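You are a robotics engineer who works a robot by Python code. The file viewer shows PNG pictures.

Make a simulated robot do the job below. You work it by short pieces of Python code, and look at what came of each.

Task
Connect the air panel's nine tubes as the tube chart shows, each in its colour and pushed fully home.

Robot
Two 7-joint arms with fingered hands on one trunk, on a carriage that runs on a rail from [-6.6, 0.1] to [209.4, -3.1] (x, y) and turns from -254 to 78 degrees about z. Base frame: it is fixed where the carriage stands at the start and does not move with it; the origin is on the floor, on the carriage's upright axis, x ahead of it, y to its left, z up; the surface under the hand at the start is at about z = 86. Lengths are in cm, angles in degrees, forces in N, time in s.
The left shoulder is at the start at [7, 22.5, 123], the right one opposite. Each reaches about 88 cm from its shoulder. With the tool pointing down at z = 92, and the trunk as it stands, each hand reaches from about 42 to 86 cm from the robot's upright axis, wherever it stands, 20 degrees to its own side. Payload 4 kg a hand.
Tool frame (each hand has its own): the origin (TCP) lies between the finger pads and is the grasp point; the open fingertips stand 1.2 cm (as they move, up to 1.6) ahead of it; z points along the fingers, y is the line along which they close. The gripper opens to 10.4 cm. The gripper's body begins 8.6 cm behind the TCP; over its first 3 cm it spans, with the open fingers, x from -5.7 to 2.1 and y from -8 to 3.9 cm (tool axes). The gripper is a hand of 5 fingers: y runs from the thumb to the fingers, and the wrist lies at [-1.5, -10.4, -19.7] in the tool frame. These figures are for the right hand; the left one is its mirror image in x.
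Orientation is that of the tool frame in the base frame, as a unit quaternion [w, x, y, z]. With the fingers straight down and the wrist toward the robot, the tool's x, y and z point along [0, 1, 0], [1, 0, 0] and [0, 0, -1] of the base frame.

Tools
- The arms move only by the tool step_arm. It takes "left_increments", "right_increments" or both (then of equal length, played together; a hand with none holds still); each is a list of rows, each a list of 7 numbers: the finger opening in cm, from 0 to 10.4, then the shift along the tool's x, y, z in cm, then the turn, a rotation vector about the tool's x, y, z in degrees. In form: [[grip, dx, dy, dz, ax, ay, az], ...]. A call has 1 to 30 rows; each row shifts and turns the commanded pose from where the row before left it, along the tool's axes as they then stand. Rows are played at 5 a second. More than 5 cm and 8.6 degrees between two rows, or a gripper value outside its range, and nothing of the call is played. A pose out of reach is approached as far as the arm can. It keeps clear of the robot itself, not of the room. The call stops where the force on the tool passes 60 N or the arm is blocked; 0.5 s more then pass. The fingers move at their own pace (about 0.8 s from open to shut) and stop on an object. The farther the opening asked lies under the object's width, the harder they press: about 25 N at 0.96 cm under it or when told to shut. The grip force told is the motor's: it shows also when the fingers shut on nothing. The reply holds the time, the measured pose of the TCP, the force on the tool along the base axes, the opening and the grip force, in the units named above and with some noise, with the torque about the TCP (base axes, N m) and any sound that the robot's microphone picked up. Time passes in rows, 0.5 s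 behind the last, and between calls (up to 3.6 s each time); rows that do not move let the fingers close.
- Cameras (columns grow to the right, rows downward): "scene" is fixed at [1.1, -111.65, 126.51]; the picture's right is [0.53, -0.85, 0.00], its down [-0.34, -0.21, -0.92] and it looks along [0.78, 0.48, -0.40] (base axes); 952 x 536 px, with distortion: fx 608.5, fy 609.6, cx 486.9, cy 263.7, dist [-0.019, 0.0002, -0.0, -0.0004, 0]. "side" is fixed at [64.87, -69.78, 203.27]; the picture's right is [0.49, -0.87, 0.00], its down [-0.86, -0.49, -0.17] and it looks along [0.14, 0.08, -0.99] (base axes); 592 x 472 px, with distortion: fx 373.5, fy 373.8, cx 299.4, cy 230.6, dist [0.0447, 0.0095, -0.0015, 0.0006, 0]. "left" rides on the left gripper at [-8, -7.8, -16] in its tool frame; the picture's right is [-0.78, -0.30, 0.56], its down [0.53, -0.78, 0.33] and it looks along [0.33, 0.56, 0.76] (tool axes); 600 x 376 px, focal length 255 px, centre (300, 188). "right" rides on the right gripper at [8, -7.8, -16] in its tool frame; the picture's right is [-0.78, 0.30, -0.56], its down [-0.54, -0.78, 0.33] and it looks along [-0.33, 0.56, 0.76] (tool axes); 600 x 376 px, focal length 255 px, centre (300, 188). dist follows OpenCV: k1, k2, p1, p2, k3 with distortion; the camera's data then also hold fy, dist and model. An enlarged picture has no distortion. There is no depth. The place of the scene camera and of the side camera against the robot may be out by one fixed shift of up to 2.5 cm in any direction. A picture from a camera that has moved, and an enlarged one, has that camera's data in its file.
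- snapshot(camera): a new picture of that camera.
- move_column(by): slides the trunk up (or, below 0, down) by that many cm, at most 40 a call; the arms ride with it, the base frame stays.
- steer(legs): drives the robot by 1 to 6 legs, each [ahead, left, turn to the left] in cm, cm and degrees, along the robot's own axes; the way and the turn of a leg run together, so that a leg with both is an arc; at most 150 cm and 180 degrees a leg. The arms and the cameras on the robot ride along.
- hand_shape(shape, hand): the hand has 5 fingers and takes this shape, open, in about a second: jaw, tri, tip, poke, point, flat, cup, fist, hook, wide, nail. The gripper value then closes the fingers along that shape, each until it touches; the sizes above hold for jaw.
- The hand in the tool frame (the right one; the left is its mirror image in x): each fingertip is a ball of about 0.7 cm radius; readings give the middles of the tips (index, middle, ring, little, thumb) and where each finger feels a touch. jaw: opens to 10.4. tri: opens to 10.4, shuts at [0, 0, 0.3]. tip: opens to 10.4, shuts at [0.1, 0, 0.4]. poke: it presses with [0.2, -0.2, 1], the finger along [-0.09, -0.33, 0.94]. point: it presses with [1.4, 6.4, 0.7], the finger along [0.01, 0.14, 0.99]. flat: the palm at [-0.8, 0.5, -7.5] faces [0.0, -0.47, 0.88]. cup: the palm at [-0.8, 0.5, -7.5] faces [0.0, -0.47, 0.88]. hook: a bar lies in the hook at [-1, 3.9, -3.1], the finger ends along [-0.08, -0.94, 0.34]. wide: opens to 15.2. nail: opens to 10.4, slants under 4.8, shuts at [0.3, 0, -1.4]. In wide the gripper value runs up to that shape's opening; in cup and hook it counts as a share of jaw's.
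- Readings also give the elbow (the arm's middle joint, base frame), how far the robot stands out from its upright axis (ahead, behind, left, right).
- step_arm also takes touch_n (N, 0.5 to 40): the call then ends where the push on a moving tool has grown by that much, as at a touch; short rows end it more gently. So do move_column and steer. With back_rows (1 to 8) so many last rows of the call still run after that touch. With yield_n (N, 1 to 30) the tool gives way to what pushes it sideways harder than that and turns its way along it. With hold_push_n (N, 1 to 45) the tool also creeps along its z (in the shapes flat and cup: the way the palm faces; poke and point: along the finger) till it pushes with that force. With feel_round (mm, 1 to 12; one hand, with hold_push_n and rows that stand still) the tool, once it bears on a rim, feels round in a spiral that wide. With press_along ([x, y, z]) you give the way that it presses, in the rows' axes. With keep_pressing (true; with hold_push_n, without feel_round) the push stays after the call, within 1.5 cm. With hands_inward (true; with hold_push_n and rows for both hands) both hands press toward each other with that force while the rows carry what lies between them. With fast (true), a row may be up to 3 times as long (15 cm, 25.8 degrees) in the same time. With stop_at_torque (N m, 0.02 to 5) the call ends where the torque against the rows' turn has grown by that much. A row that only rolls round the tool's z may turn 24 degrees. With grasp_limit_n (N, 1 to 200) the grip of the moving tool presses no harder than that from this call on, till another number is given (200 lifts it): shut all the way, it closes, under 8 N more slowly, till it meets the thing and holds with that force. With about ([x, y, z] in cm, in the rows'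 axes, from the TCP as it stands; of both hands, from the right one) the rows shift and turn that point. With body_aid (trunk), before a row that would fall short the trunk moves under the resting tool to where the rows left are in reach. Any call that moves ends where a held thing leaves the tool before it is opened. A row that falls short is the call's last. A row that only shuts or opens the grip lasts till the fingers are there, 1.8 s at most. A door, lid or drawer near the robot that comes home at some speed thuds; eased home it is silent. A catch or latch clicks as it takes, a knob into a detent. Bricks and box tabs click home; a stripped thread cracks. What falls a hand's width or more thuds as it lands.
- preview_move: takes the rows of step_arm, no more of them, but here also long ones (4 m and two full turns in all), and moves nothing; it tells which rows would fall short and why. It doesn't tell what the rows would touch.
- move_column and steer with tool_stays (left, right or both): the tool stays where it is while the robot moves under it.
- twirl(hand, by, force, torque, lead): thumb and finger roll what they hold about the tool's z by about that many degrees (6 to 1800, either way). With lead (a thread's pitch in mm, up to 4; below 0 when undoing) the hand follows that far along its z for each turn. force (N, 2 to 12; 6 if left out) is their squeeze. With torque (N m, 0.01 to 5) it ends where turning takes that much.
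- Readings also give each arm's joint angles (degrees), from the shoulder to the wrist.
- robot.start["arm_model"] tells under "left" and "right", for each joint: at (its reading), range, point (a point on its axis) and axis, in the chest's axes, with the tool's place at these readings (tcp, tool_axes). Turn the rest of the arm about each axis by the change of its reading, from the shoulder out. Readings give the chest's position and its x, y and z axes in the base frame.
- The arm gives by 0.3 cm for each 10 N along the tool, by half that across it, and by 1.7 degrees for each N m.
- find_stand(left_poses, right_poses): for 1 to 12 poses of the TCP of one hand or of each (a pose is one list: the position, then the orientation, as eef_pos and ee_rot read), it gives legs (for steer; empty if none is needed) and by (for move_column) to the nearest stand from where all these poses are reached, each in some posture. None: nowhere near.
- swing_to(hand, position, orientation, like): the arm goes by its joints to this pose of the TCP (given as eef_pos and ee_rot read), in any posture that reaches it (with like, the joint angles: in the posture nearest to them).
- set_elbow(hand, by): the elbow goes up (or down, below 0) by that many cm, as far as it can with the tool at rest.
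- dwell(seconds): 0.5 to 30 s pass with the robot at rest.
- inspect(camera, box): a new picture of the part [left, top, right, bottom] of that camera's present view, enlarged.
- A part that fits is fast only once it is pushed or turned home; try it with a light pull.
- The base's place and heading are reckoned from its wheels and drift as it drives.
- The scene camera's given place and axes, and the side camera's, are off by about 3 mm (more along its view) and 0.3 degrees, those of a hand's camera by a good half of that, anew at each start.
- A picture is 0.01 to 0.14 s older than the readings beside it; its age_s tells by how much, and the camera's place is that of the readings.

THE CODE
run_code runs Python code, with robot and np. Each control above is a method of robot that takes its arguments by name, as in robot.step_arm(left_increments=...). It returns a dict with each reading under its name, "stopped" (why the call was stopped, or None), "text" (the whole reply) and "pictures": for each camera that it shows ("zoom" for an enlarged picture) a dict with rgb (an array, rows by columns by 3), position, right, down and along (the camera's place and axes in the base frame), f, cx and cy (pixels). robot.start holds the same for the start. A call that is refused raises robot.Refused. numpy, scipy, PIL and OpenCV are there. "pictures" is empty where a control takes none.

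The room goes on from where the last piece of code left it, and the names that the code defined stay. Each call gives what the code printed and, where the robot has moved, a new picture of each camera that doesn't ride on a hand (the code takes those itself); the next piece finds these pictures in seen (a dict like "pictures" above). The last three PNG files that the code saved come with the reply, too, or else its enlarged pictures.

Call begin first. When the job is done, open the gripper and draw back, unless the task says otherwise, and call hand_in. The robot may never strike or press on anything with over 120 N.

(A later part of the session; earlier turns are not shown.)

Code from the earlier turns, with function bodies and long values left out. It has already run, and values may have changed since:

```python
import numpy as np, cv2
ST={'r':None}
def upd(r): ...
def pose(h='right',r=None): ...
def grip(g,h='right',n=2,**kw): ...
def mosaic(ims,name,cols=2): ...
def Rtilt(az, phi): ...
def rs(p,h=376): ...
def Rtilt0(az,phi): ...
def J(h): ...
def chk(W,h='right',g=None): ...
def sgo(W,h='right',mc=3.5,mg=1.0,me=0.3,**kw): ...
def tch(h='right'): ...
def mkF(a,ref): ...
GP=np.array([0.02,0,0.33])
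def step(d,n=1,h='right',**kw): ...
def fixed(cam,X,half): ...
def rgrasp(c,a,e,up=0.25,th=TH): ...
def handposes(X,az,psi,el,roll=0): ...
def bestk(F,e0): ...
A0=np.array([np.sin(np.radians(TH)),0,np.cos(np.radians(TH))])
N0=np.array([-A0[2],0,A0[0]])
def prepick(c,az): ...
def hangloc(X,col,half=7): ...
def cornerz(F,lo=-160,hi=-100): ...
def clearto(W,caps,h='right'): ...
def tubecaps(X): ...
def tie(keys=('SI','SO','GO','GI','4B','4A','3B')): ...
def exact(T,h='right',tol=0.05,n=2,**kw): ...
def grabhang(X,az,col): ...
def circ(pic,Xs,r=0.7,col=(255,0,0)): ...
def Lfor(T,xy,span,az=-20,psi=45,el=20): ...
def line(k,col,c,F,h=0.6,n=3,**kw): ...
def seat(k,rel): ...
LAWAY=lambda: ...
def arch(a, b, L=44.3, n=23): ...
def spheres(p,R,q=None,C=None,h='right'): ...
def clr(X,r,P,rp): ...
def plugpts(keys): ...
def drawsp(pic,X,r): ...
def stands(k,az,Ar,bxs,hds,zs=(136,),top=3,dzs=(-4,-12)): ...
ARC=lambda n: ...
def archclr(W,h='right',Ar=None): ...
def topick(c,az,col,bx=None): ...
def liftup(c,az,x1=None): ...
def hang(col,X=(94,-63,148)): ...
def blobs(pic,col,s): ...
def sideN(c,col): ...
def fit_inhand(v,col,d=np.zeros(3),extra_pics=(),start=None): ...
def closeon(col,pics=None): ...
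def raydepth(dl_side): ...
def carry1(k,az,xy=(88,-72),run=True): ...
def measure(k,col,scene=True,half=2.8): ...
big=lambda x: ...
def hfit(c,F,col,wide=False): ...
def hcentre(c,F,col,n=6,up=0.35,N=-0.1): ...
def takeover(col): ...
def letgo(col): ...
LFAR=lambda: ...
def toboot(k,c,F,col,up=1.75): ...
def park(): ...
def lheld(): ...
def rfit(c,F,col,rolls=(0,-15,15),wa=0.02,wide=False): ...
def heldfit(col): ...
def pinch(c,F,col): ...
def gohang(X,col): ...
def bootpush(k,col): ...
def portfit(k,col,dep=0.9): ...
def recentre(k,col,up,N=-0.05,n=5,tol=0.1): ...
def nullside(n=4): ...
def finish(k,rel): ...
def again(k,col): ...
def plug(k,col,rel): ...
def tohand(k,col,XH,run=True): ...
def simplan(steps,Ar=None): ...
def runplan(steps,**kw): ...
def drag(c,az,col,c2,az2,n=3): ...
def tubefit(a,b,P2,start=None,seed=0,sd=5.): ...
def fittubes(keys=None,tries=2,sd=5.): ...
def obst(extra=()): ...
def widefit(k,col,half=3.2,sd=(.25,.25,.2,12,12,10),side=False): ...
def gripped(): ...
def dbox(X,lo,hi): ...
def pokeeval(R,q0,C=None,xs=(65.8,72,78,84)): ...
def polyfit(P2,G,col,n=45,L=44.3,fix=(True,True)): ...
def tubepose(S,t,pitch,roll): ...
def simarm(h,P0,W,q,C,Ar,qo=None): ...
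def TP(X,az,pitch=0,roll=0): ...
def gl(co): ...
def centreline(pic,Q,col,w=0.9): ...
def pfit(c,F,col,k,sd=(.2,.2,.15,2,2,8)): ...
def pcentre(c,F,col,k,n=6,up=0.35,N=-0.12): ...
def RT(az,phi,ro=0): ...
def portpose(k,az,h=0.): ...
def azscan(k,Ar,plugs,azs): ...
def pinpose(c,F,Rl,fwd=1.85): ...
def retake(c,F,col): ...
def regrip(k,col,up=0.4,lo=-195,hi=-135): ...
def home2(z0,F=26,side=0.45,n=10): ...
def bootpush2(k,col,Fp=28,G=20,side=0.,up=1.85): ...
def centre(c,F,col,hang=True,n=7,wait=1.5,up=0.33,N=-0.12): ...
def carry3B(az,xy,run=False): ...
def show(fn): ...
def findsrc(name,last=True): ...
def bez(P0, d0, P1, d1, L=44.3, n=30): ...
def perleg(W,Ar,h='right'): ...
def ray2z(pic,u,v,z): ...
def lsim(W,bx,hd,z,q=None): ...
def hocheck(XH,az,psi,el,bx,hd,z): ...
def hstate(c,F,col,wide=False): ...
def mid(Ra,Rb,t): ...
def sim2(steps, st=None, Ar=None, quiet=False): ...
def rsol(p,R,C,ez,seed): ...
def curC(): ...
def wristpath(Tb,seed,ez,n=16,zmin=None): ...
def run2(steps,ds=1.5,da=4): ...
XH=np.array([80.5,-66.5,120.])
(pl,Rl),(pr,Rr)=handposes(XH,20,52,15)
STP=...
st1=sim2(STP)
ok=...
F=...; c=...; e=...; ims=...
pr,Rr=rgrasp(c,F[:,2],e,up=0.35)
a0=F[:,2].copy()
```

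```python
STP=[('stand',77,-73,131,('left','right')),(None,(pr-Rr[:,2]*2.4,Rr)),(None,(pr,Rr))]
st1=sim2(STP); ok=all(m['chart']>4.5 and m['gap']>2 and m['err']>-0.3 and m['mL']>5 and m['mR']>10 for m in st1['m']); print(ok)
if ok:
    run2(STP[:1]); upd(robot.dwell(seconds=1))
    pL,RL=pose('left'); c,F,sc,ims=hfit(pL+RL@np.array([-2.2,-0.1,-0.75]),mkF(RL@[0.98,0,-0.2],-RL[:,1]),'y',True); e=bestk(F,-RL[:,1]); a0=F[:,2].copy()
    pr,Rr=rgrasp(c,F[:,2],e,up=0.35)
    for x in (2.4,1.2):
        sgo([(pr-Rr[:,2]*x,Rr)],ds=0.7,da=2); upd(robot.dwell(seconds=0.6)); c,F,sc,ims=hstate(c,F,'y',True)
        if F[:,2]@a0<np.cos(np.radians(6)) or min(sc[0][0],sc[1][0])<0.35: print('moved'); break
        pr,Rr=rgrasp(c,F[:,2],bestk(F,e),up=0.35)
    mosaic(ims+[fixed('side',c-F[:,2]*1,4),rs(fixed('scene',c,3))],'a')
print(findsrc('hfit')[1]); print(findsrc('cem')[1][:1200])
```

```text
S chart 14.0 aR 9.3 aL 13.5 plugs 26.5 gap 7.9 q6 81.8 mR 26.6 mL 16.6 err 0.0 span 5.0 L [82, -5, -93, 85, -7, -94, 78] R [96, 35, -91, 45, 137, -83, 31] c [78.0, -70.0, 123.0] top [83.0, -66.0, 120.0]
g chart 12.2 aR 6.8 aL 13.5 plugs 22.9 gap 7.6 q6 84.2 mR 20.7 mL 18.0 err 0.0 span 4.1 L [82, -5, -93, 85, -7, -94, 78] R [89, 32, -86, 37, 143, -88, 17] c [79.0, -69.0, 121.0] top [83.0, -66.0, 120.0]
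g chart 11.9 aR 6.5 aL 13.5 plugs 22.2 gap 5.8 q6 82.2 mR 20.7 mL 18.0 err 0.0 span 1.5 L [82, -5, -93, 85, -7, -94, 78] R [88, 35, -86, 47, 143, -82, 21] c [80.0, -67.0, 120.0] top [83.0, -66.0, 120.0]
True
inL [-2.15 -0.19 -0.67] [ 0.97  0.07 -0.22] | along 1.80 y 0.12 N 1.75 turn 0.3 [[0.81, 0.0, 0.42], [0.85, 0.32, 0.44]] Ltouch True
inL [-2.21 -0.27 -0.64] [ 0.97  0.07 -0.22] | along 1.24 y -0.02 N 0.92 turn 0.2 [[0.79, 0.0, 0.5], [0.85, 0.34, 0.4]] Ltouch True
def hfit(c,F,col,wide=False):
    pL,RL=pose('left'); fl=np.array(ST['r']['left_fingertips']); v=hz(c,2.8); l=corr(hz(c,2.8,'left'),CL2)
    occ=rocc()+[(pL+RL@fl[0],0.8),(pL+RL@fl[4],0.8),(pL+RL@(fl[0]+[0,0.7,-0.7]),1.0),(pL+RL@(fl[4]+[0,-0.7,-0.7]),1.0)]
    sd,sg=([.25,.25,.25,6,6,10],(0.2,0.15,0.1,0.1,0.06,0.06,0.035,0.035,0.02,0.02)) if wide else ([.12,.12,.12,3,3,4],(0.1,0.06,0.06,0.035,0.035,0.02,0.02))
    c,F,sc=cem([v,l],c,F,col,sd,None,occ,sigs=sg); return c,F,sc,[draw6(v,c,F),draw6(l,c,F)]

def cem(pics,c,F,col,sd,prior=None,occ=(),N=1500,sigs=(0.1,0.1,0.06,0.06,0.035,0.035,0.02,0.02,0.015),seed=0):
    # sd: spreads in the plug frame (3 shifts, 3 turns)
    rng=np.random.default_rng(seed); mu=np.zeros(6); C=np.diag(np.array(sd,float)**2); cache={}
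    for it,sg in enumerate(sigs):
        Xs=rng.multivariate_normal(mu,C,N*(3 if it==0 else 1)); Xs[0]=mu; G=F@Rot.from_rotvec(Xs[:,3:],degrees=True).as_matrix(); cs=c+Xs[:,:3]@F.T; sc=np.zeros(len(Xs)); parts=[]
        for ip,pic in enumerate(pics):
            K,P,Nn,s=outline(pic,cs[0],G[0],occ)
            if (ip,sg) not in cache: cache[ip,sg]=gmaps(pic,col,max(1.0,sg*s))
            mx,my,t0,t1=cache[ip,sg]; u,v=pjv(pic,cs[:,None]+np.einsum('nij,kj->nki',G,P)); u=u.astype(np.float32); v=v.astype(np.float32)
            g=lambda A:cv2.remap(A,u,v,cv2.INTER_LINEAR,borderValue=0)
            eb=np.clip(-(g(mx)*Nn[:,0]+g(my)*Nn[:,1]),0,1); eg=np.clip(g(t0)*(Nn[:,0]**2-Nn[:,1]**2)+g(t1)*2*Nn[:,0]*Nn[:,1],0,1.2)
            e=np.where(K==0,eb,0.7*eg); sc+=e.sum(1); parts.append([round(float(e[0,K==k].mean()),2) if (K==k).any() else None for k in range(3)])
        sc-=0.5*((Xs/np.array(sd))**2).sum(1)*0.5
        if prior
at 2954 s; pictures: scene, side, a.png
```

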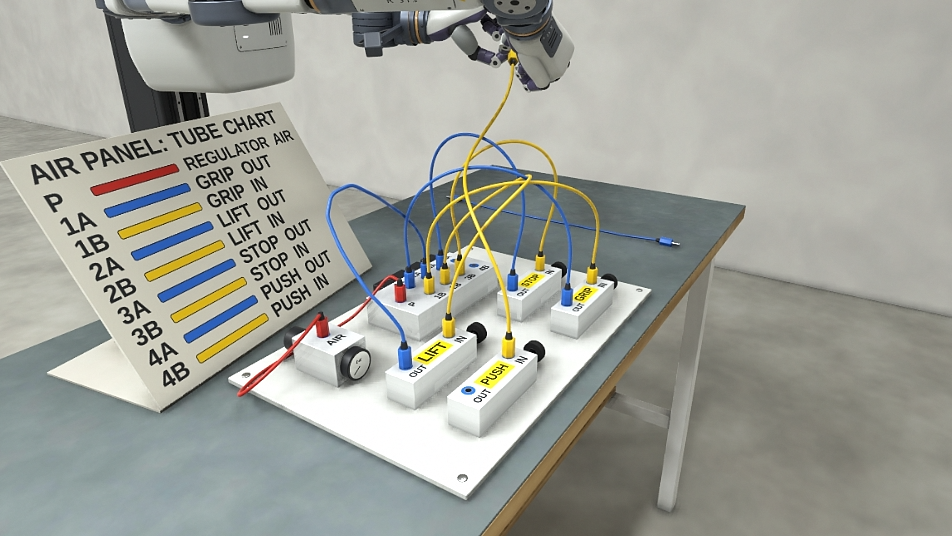

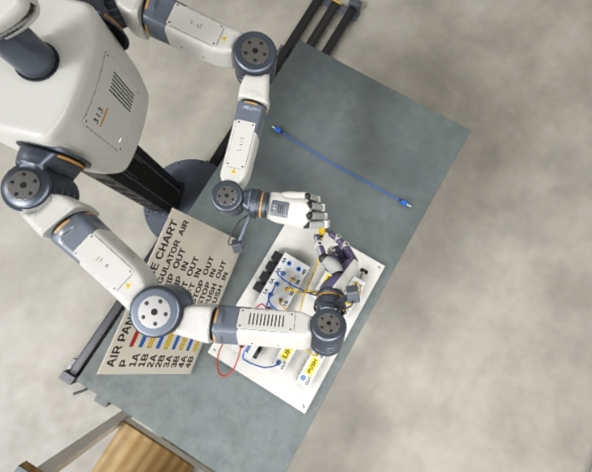

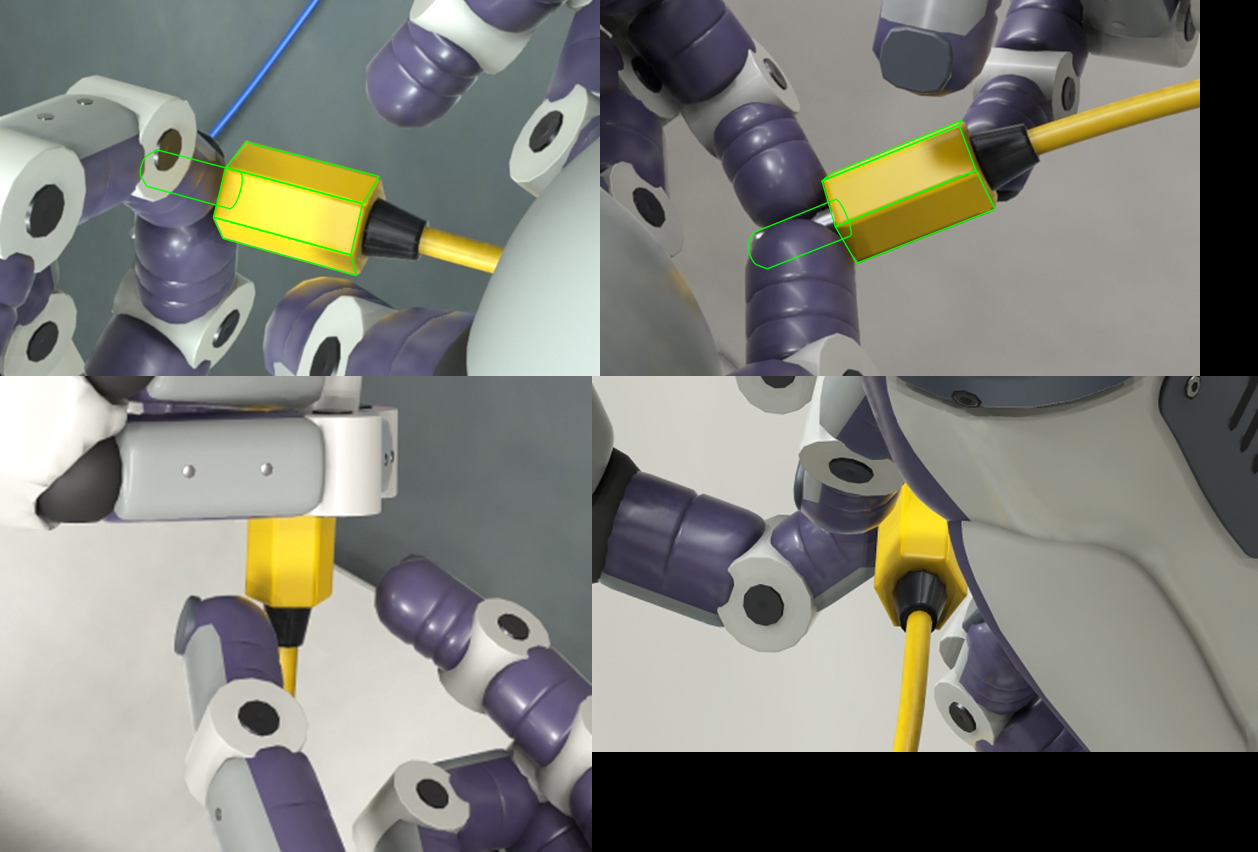

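```python
def hfinal(c,F,col,up=0.3,N=-0.08,n=4):
    want=GP+A0*up+N0*N+[0,0.03,0]; a0=pose('left')[1].T@F[:,2]
    for i in range(n):
        p,R=pose(); er=R.T@(c-p)-want
        if abs(er@A0)<0.13 and abs(er[1])<0.16 and abs(er@N0)<0.1: return c,F,ims_,True
        step(R@er*(0.9 if np.linalg.norm(er)>0.5 else 0.55),n=5 if np.linalg.norm(er)>0.5 else 3); upd(robot.dwell(seconds=0.6)); c,F,sc,ims_=hstate(c,F,col,np.linalg.norm(er)>0.5)
        if (pose('left')[1].T@F[:,2])@a0<np.cos(np.radians(6)) or min(sc[0][0],sc[1][0])<0.35: print('moved'); return c,F,ims_,False
    p,R=pose(); er=R.T@(c-p)-want
    return c,F,ims_,bool(abs(er@A0)<0.15 and abs(er[1])<0.2 and abs(er@N0)<0.12)
c,F,ims,ok=hfinal(c,F,'y'); print(ok); mosaic(ims+[fixed('side',c-F[:,2]*1,4)],'a')
```

```text
inL [-2.19 -0.26 -0.55] [ 0.97  0.07 -0.22] | along 0.19 y 0.03 N -0.01 turn 1.0 [[0.79, 0.0, 0.52], [0.69, 0.32, 0.4]] Ltouch True
True
at 2955 s; pictures: scene, side, a.png
```

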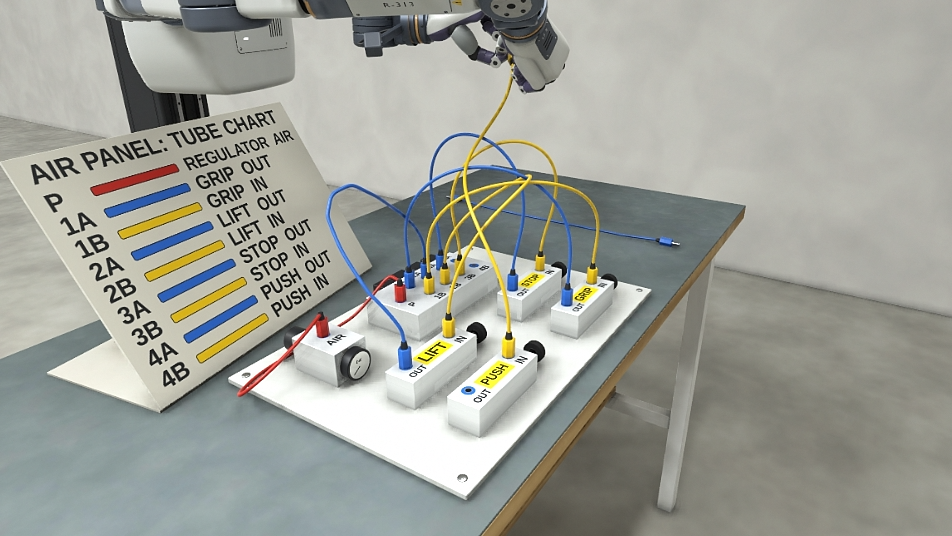

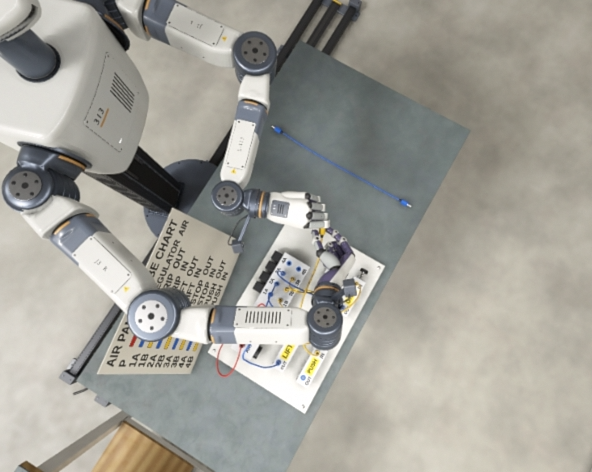

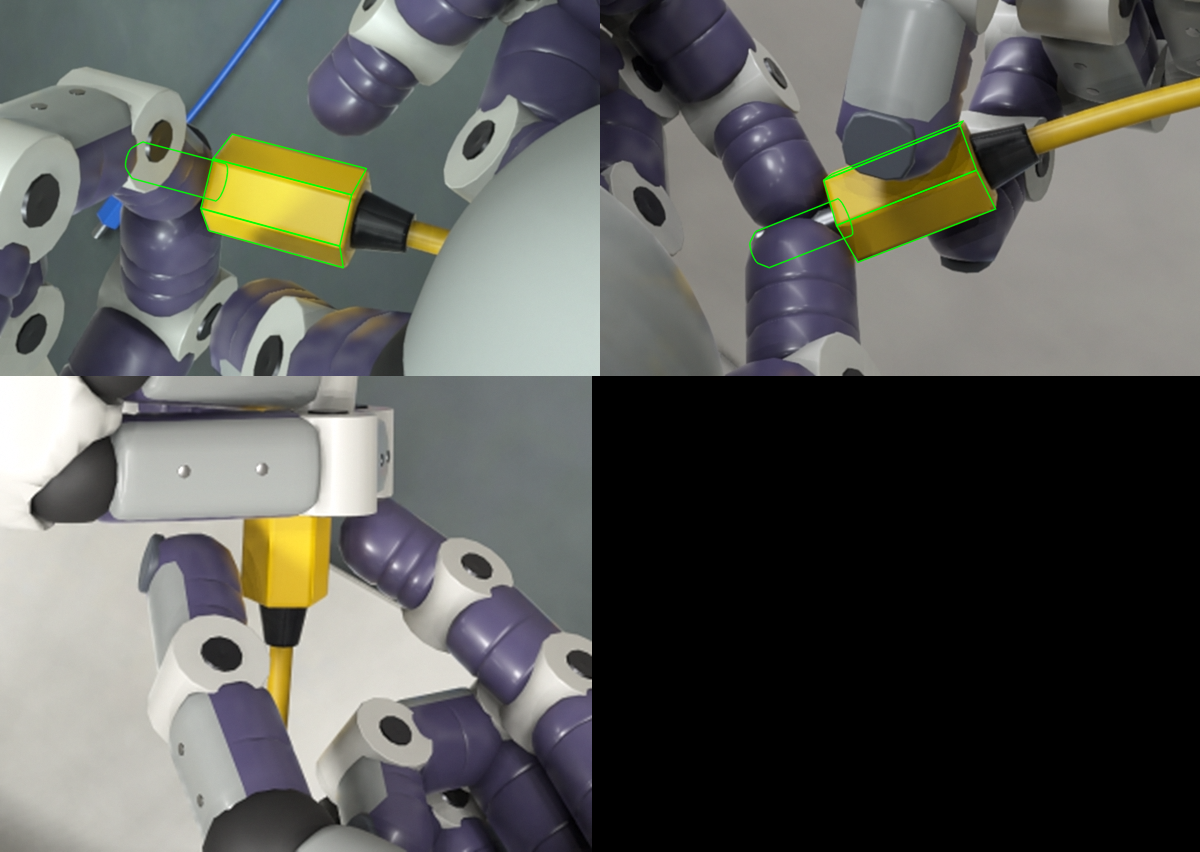

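```python
closeon('y'); tch('left'); c,F,sc,ims=hstate(c,F,'y',True)
for i in range(2):
    upd(robot.dwell(seconds=1)); tch()
mosaic(ims+[fixed('side',c-F[:,2]*1,4)],'a')
```

```text
r touch [[0.03, 0.76, 0.36], [0.15, -0.56, 0.3]]  tips [0.13, 1.12, 0.28] [0.16, -0.94, 0.21] w 1.01 24.5 F [-1.33, 0.63, 0.12]
   l touch [[-0.35, 0.04, -0.85], [-0.26, -0.42, -1.18]]  tips [-0.44, 0.38, -1.38] [-0.25, -0.87, -1.52] w 0.0 14.8 F [1.61, -0.73, 0.99]
inL [-2.09 -0.19 -0.67] [ 0.98  0.01 -0.22] | along 0.38 y 0.11 N 0.14 turn 4.1 [[0.57, None, 0.36], [0.68, 0.38, 0.58]] Ltouch True
   r touch [[0.07, 0.83, 0.2], [0.11, -0.49, 0.23]]  tips [0.13, 1.12, 0.28] [0.15, -1.05, 0.13] w 0.94 25.1 F [-1.6, 0.4, 0.08]
   r touch [[0.12, 0.83, 0.3], [0.09, -0.49, 0.27]]  tips [0.13, 1.12, 0.28] [0.09, -1.0, 0.18] w 0.93 24.5 F [-1.52, 0.6, 0.04]
at 2963 s; pictures: scene, side, a.png
```

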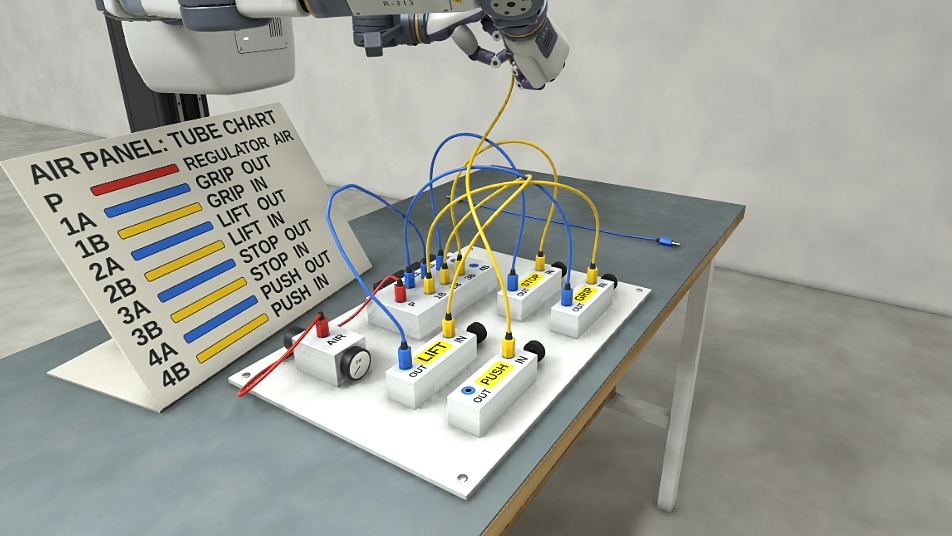

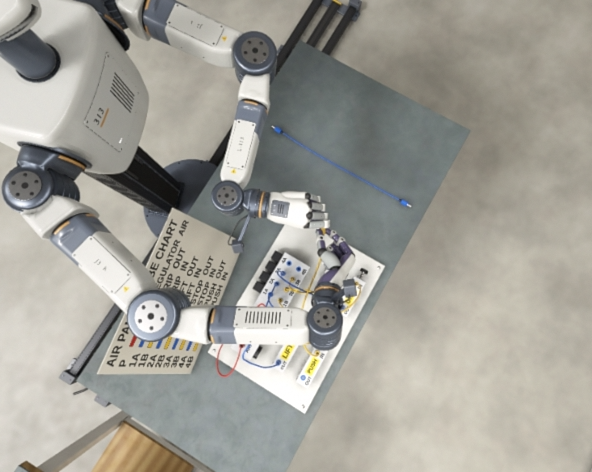

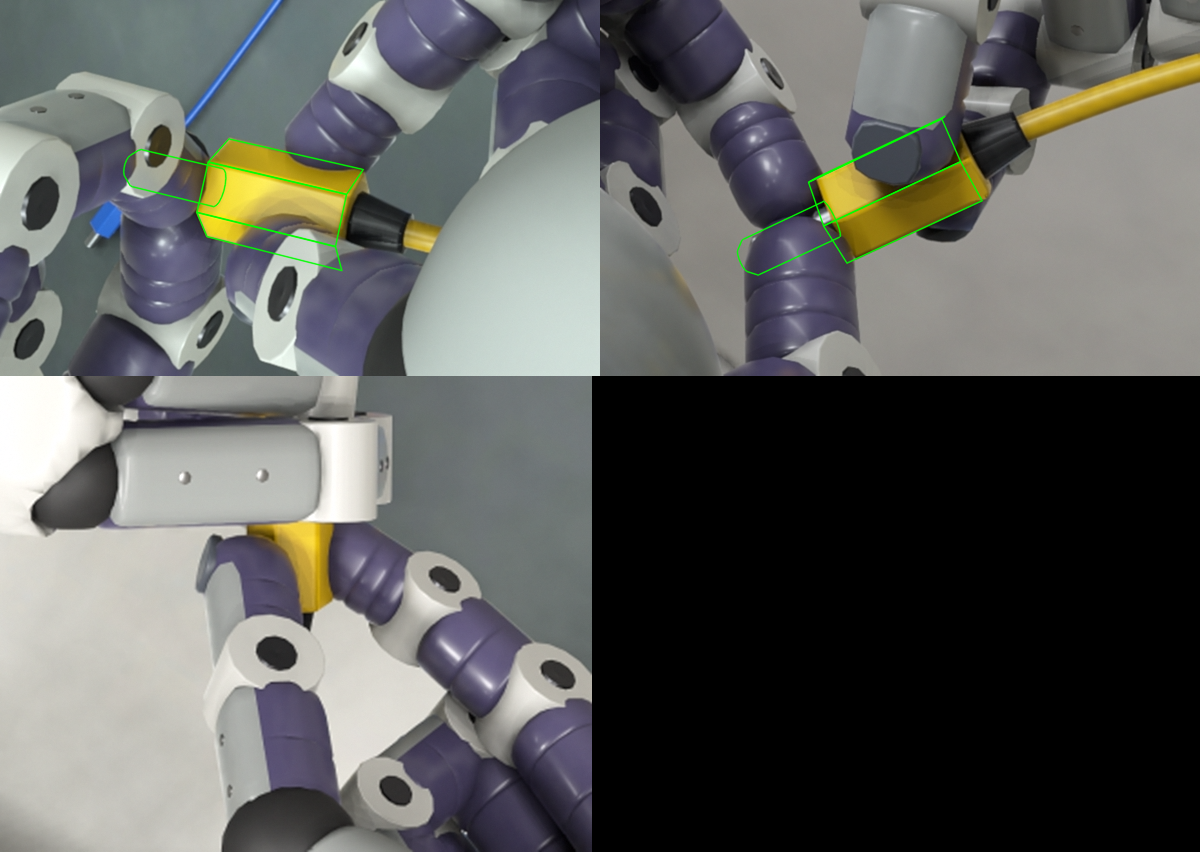

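```python
grip(1.5,n=2); grip(2.4,n=2); upd(robot.dwell(seconds=0.5)); tch('left'); c,F,sc,ims=hstate(c,F,'y',True)
c,F,ims2,ok=hfinal(c,F,'y',up=0.27,N=-0.2) if True else None
print(ok); mosaic(ims+ims2,'a')
```

```text
l touch [[-0.12, -0.02, -0.97], [-0.29, -0.55, -1.02]]  tips [-0.44, 0.38, -1.38] [-0.34, -0.87, -1.51] w 0.0 15.3 F [-0.15, 0.01, -0.41]
inL [-2.13 -0.16 -0.59] [ 0.97 -0.01 -0.23] | along 0.43 y 0.03 N -0.12 turn 4.5 [[0.84, None, 0.45], [0.73, 0.24, 0.61]] Ltouch True
inL [-2.01 -0.15 -0.58] [ 0.97  0.02 -0.23] | along 0.44 y 0.09 N -0.19 turn 3.3 [[0.83, None, 0.43], [0.71, 0.26, 0.43]] Ltouch True
inL [-2.09 -0.2  -0.65] [ 0.97  0.02 -0.23] | along 0.28 y -0.12 N -0.04 turn 3.8 [[0.76, None, 0.48], [0.65, 0.26, 0.53]] Ltouch True
inL [-2.17 -0.19 -0.6 ] [ 0.97  0.02 -0.22] | along 0.22 y -0.02 N -0.02 turn 3.6 [[0.77, None, 0.5], [0.79, 0.28, 0.39]] Ltouch True
inL [-2.26 -0.26 -0.75] [ 0.97  0.02 -0.23] | along 0.11 y -0.07 N -0.21 turn 3.6 [[0.83, None, 0.49], [0.74, 0.28, 0.31]] Ltouch True
False
at 2973 s; pictures: scene, side, a.png
```

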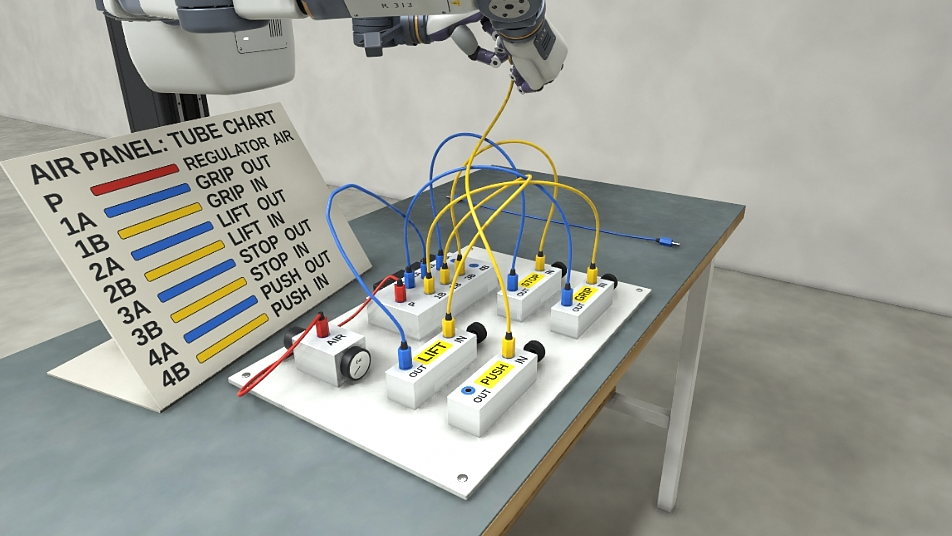

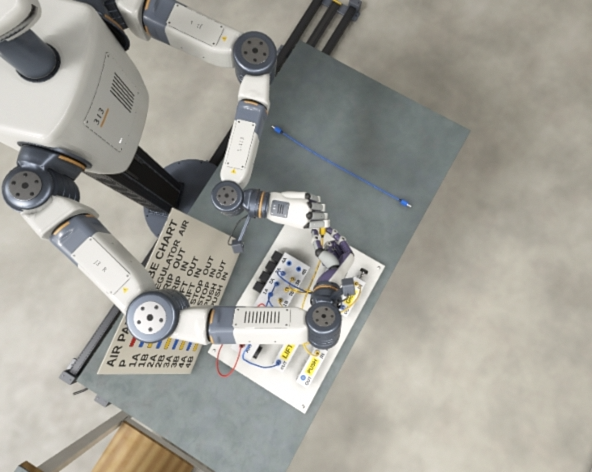

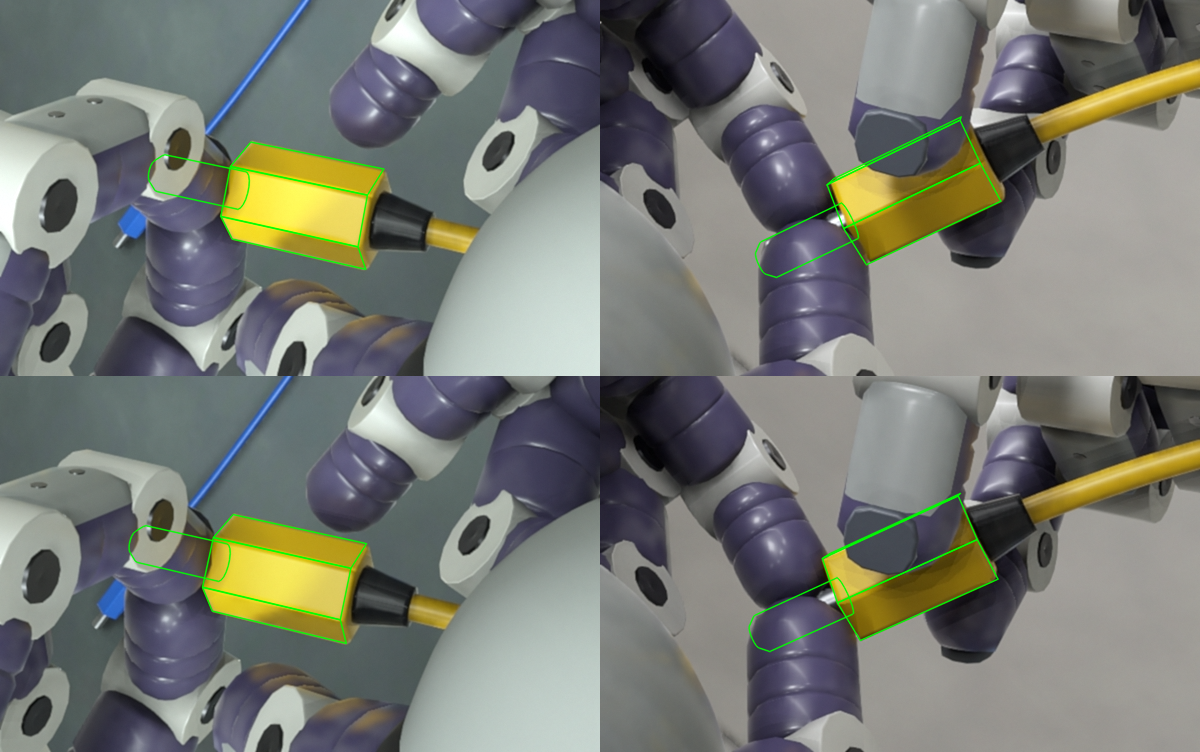

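```python
p,R=pose(); step(R@(-N0*0.1-A0*0.06),n=3); upd(robot.dwell(seconds=0.6)); c,F,sc,ims=hstate(c,F,'y')
closeon('y'); tch('left'); c,F,sc,ims2=hstate(c,F,'y',True)
for i in range(2):
    upd(robot.dwell(seconds=1)); tch()
mosaic(ims+ims2,'a')
```

```text
inL [-1.97 -0.14 -0.56] [ 0.97  0.02 -0.23] | along 0.45 y 0.14 N -0.30 turn 3.2 [[0.84, None, 0.45], [0.74, 0.24, 0.42]] Ltouch True
   r touch [[0.07, 0.69, 0.43], [0.06, -0.54, 0.25]]  tips [0.13, 0.97, 0.36] [0.03, -1.12, 0.33] w 0.44 24.3 F [-0.1, 0.03, 0.07]
   l touch [[-0.26, 0.01, -1.03], [-0.29, -0.5, -1.08]]  tips [-0.44, 0.38, -1.38] [-0.34, -0.87, -1.51] w 0.0 14.8 F [0.17, 0.1, 0.41]
inL [-1.97 -0.13 -0.53] [ 0.97  0.01 -0.24] | along 0.48 y 0.14 N -0.31 turn 3.5 [[0.67, None, 0.44], [0.78, 0.22, 0.42]] Ltouch True
   r touch [[0.09, 0.61, 0.39], [0.02, -0.64, 0.37]]  tips [0.15, 1.06, 0.36] [0.0, -0.99, 0.3] w 0.43 25.7 F [-0.15, 0.17, 0.06]
   r touch [[0.1, 0.69, 0.44], [0.01, -0.63, 0.33]]  tips [0.15, 1.06, 0.36] [0.0, -0.99, 0.3] w 0.43 25.2 F [-0.36, 0.22, -0.23]
at 2981 s; pictures: scene, side, a.png
```

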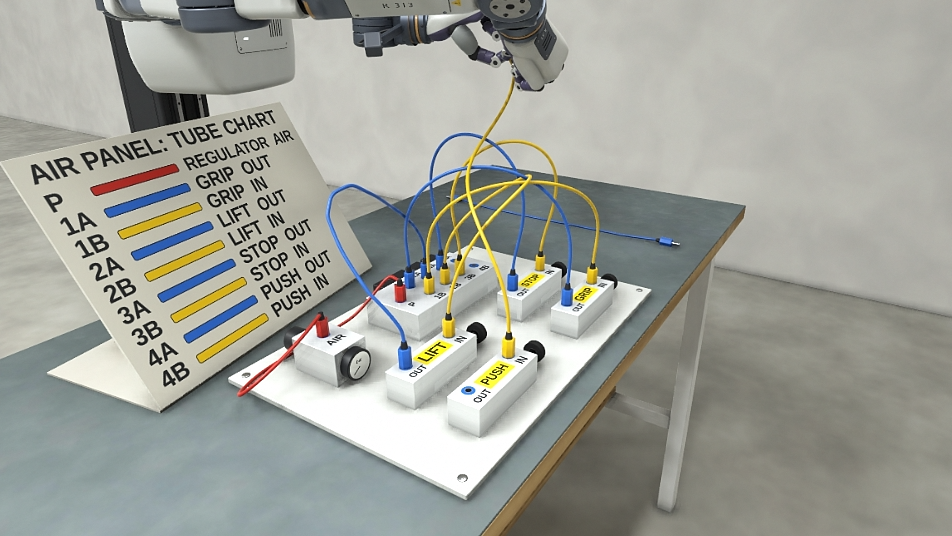

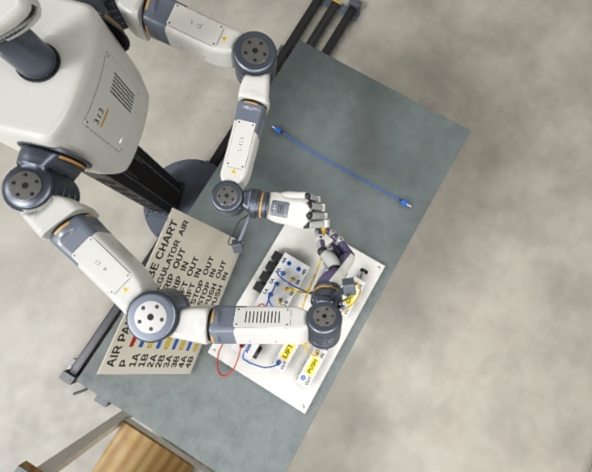

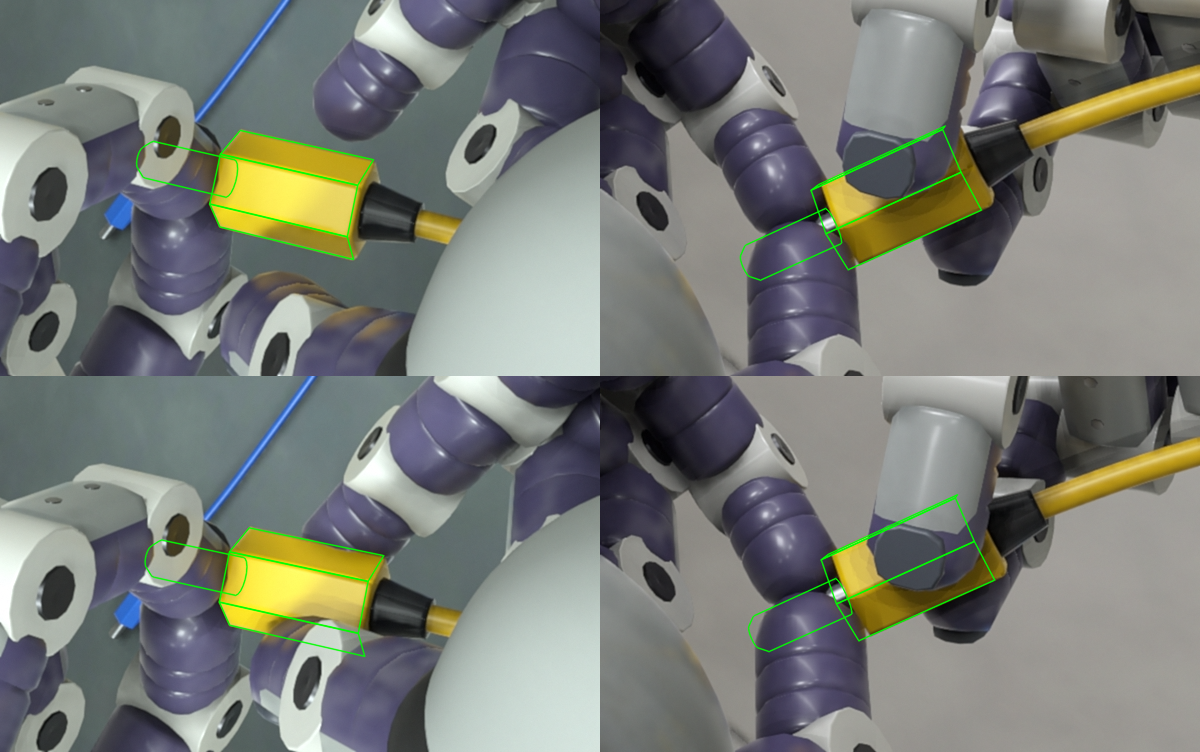

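```python
grip(1.5,n=2); grip(2.4,n=2); upd(robot.dwell(seconds=0.5)); tch('left')
p,R=pose(); step(R@(-N0*0.17),n=3); upd(robot.dwell(seconds=0.6)); c,F,sc,ims=hstate(c,F,'y',True); mosaic(ims,'a')
```

```text
l touch [[-0.18, -0.04, -0.94], [-0.32, -0.5, -1.1]]  tips [-0.44, 0.38, -1.38] [-0.34, -0.87, -1.51] w 0.0 14.8 F [0.21, -0.09, -0.18]
inL [-2.18 -0.2  -0.62] [ 0.97  0.01 -0.23] | along 0.15 y -0.03 N 0.00 turn 3.9 [[0.82, None, 0.47], [0.81, 0.3, 0.41]] Ltouch True
at 2986 s; pictures: scene, side, a.png
```

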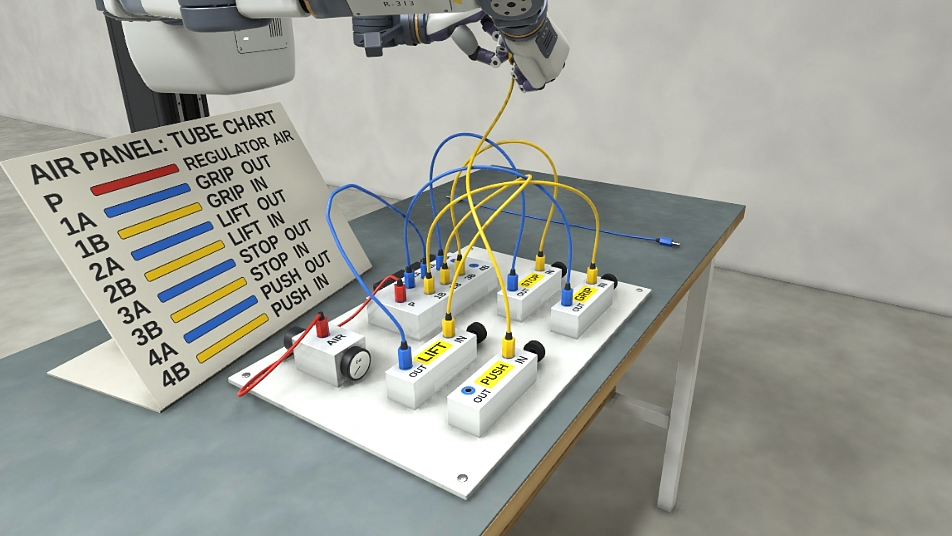

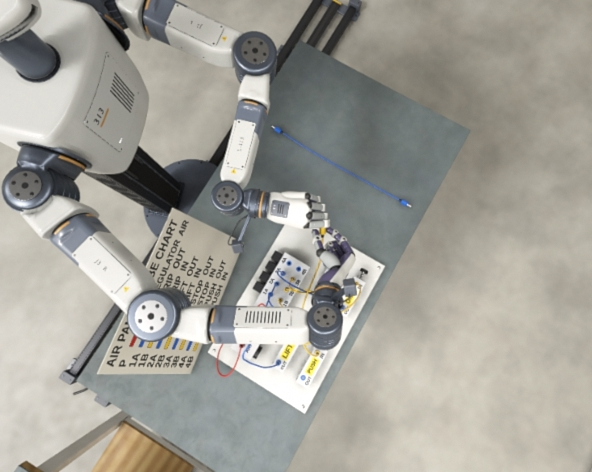

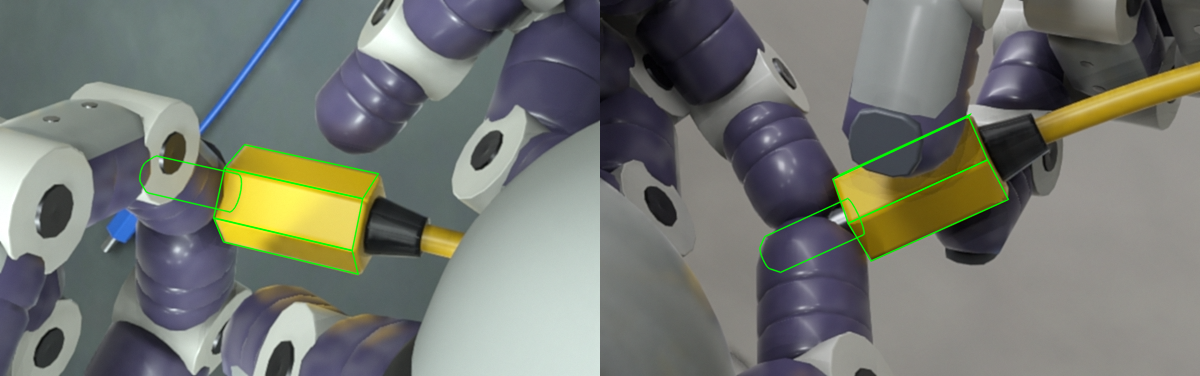

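```python
p,R=pose(); step(R@(N0*0.11-A0*0.05),n=3); upd(robot.dwell(seconds=0.6)); c,F,sc,ims=hstate(c,F,'y',True); mosaic(ims,'a')
```

```text
inL [-2.09 -0.11 -0.47] [ 0.97  0.01 -0.23] | along 0.44 y 0.13 N -0.19 turn 3.5 [[0.84, 0.0, 0.45], [0.8, 0.24, 0.57]] Ltouch True
at 2987 s; pictures: scene, side, a.png
```

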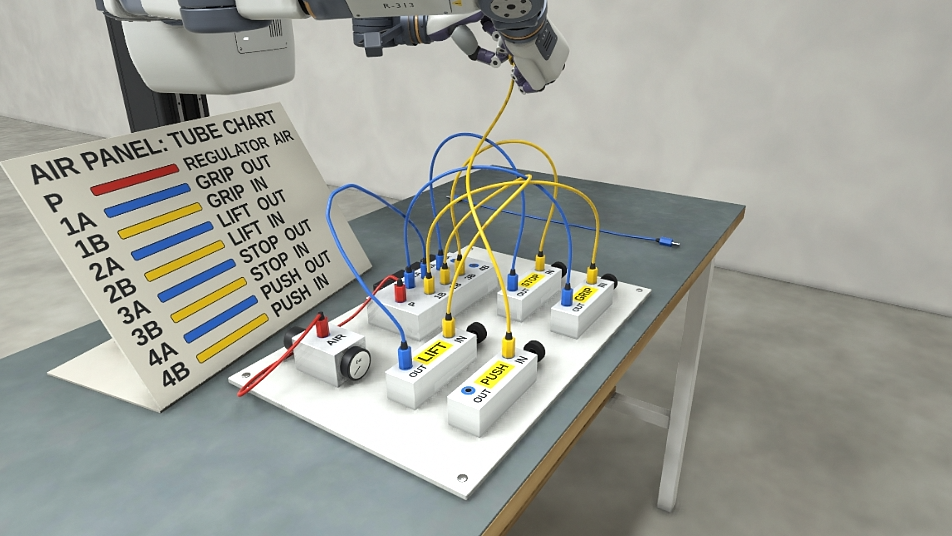

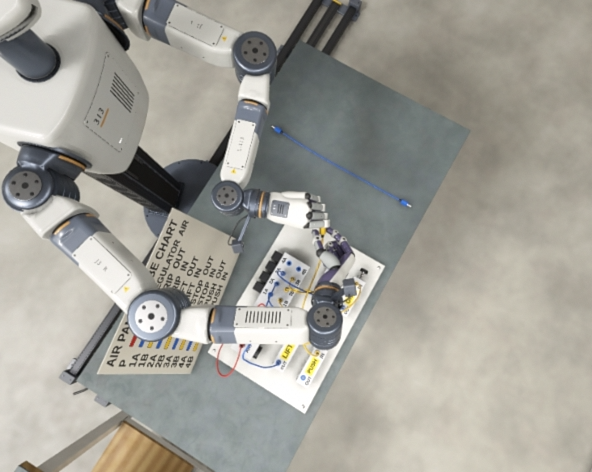

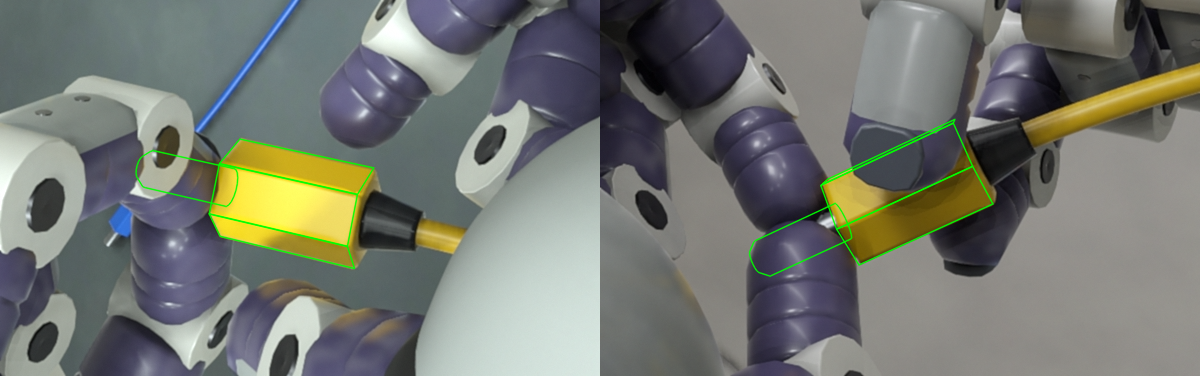

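```python
p,R=pose(); step(R@(-N0*0.07),n=3); upd(robot.dwell(seconds=0.6)); c,F,sc,ims=hstate(c,F,'y',True); mosaic(ims,'a')
```

```text
inL [-2.1  -0.18 -0.61] [ 0.97  0.01 -0.23] | along 0.50 y -0.01 N -0.03 turn 3.7 [[0.84, None, 0.44], [0.74, 0.32, 0.58]] Ltouch True
at 2989 s; pictures: scene, side, a.png
```

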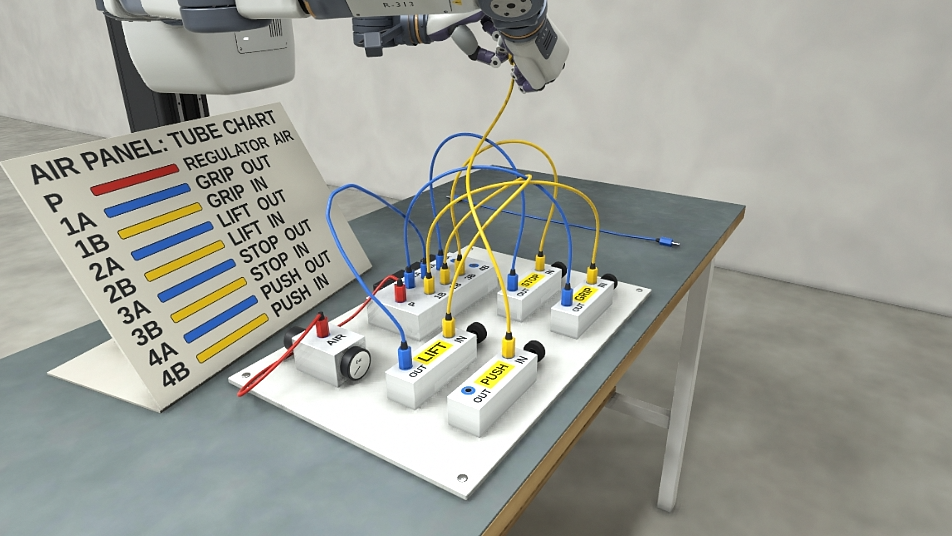

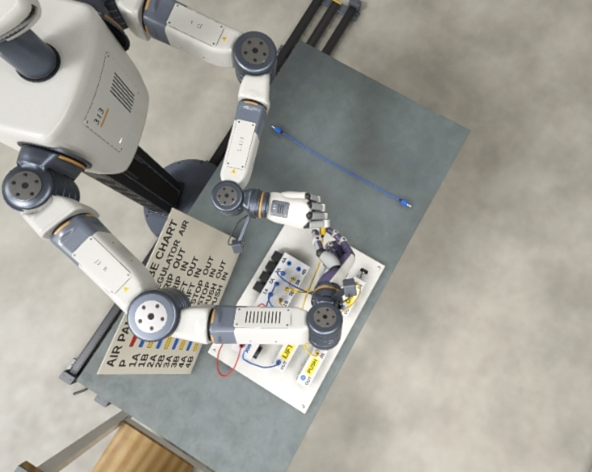

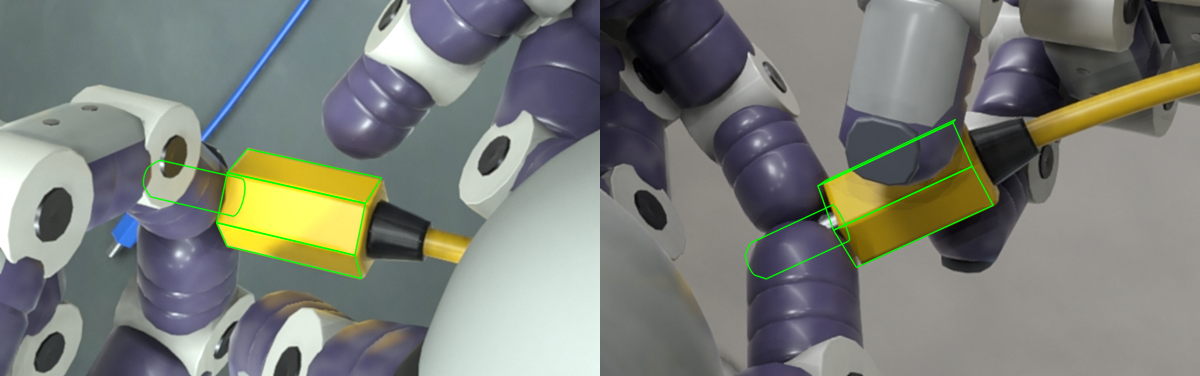

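```python
okk=closeon('y'); tch('left'); c,F,sc,ims2=hstate(c,F,'y',True)
ws=[]
for i in range(2):
    upd(robot.dwell(seconds=1)); tch(); ws.append(ST['r']['right_touch'])
t=ST['r']['right_touch']
if okk and gripped() and t[0][1]-t[4][1]>1.15 and abs(t[4][0])<0.25:
    ims=letgo('y'); upd(robot.dwell(seconds=1)); tch(); mosaic(ims2+ims,'a')
else: mosaic(ims2,'a')
```

```text
r touch [[0.03, 0.74, 0.4], [0.01, -0.72, 0.26]]  tips [0.1, 1.01, 0.42] [0.11, -1.07, 0.3] w 0.57 24.8 F [0.24, -0.43, -0.04]
   l touch [[-0.21, 0.04, -0.99], [-0.37, -0.61, -1.1]]  tips [-0.44, 0.38, -1.38] [-0.19, -0.88, -1.37] w 0.0 15.1 F [-0.24, 0.84, 0.39]
inL [-2.1  -0.18 -0.61] [ 0.97  0.01 -0.23] | along 0.53 y -0.04 N -0.04 turn 3.7 [[0.61, None, 0.42], [0.76, 0.32, 0.61]] Ltouch True
   r touch [[0.13, 0.63, 0.38], [-0.02, -0.6, 0.29]]  tips [0.1, 1.01, 0.42] [-0.01, -1.0, 0.3] w 0.55 25.1 F [0.16, -0.49, 0.05]
   r touch [[0.09, 0.68, 0.41], [0.02, -0.56, 0.31]]  tips [0.1, 1.01, 0.42] [-0.01, -1.0, 0.3] w 0.55 25.2 F [-0.13, -0.47, -0.26]
   r touch [[0.11, 0.72, 0.38], [0.08, -0.64, 0.23]]  tips [0.1, 1.01, 0.42] [0.16, -1.06, 0.27] w 0.54 25.1 F [-0.05, 0.38, 0.25]
held [ 0.45 -0.01  0.7 ] [ 0.73 -0.01  0.68] [-0.68 -0.03  0.73] [[0.56, 0.6, 0.4], [0.69, 0.4, 0.47]]
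   r touch [[0.06, 0.71, 0.39], [0.0, -0.57, 0.3]]  tips [0.1, 1.01, 0.42] [0.16, -1.06, 0.27] w 0.54 24.8 F [0.08, 0.23, 0.2]
at 3001 s; pictures: scene, side, a.png
```

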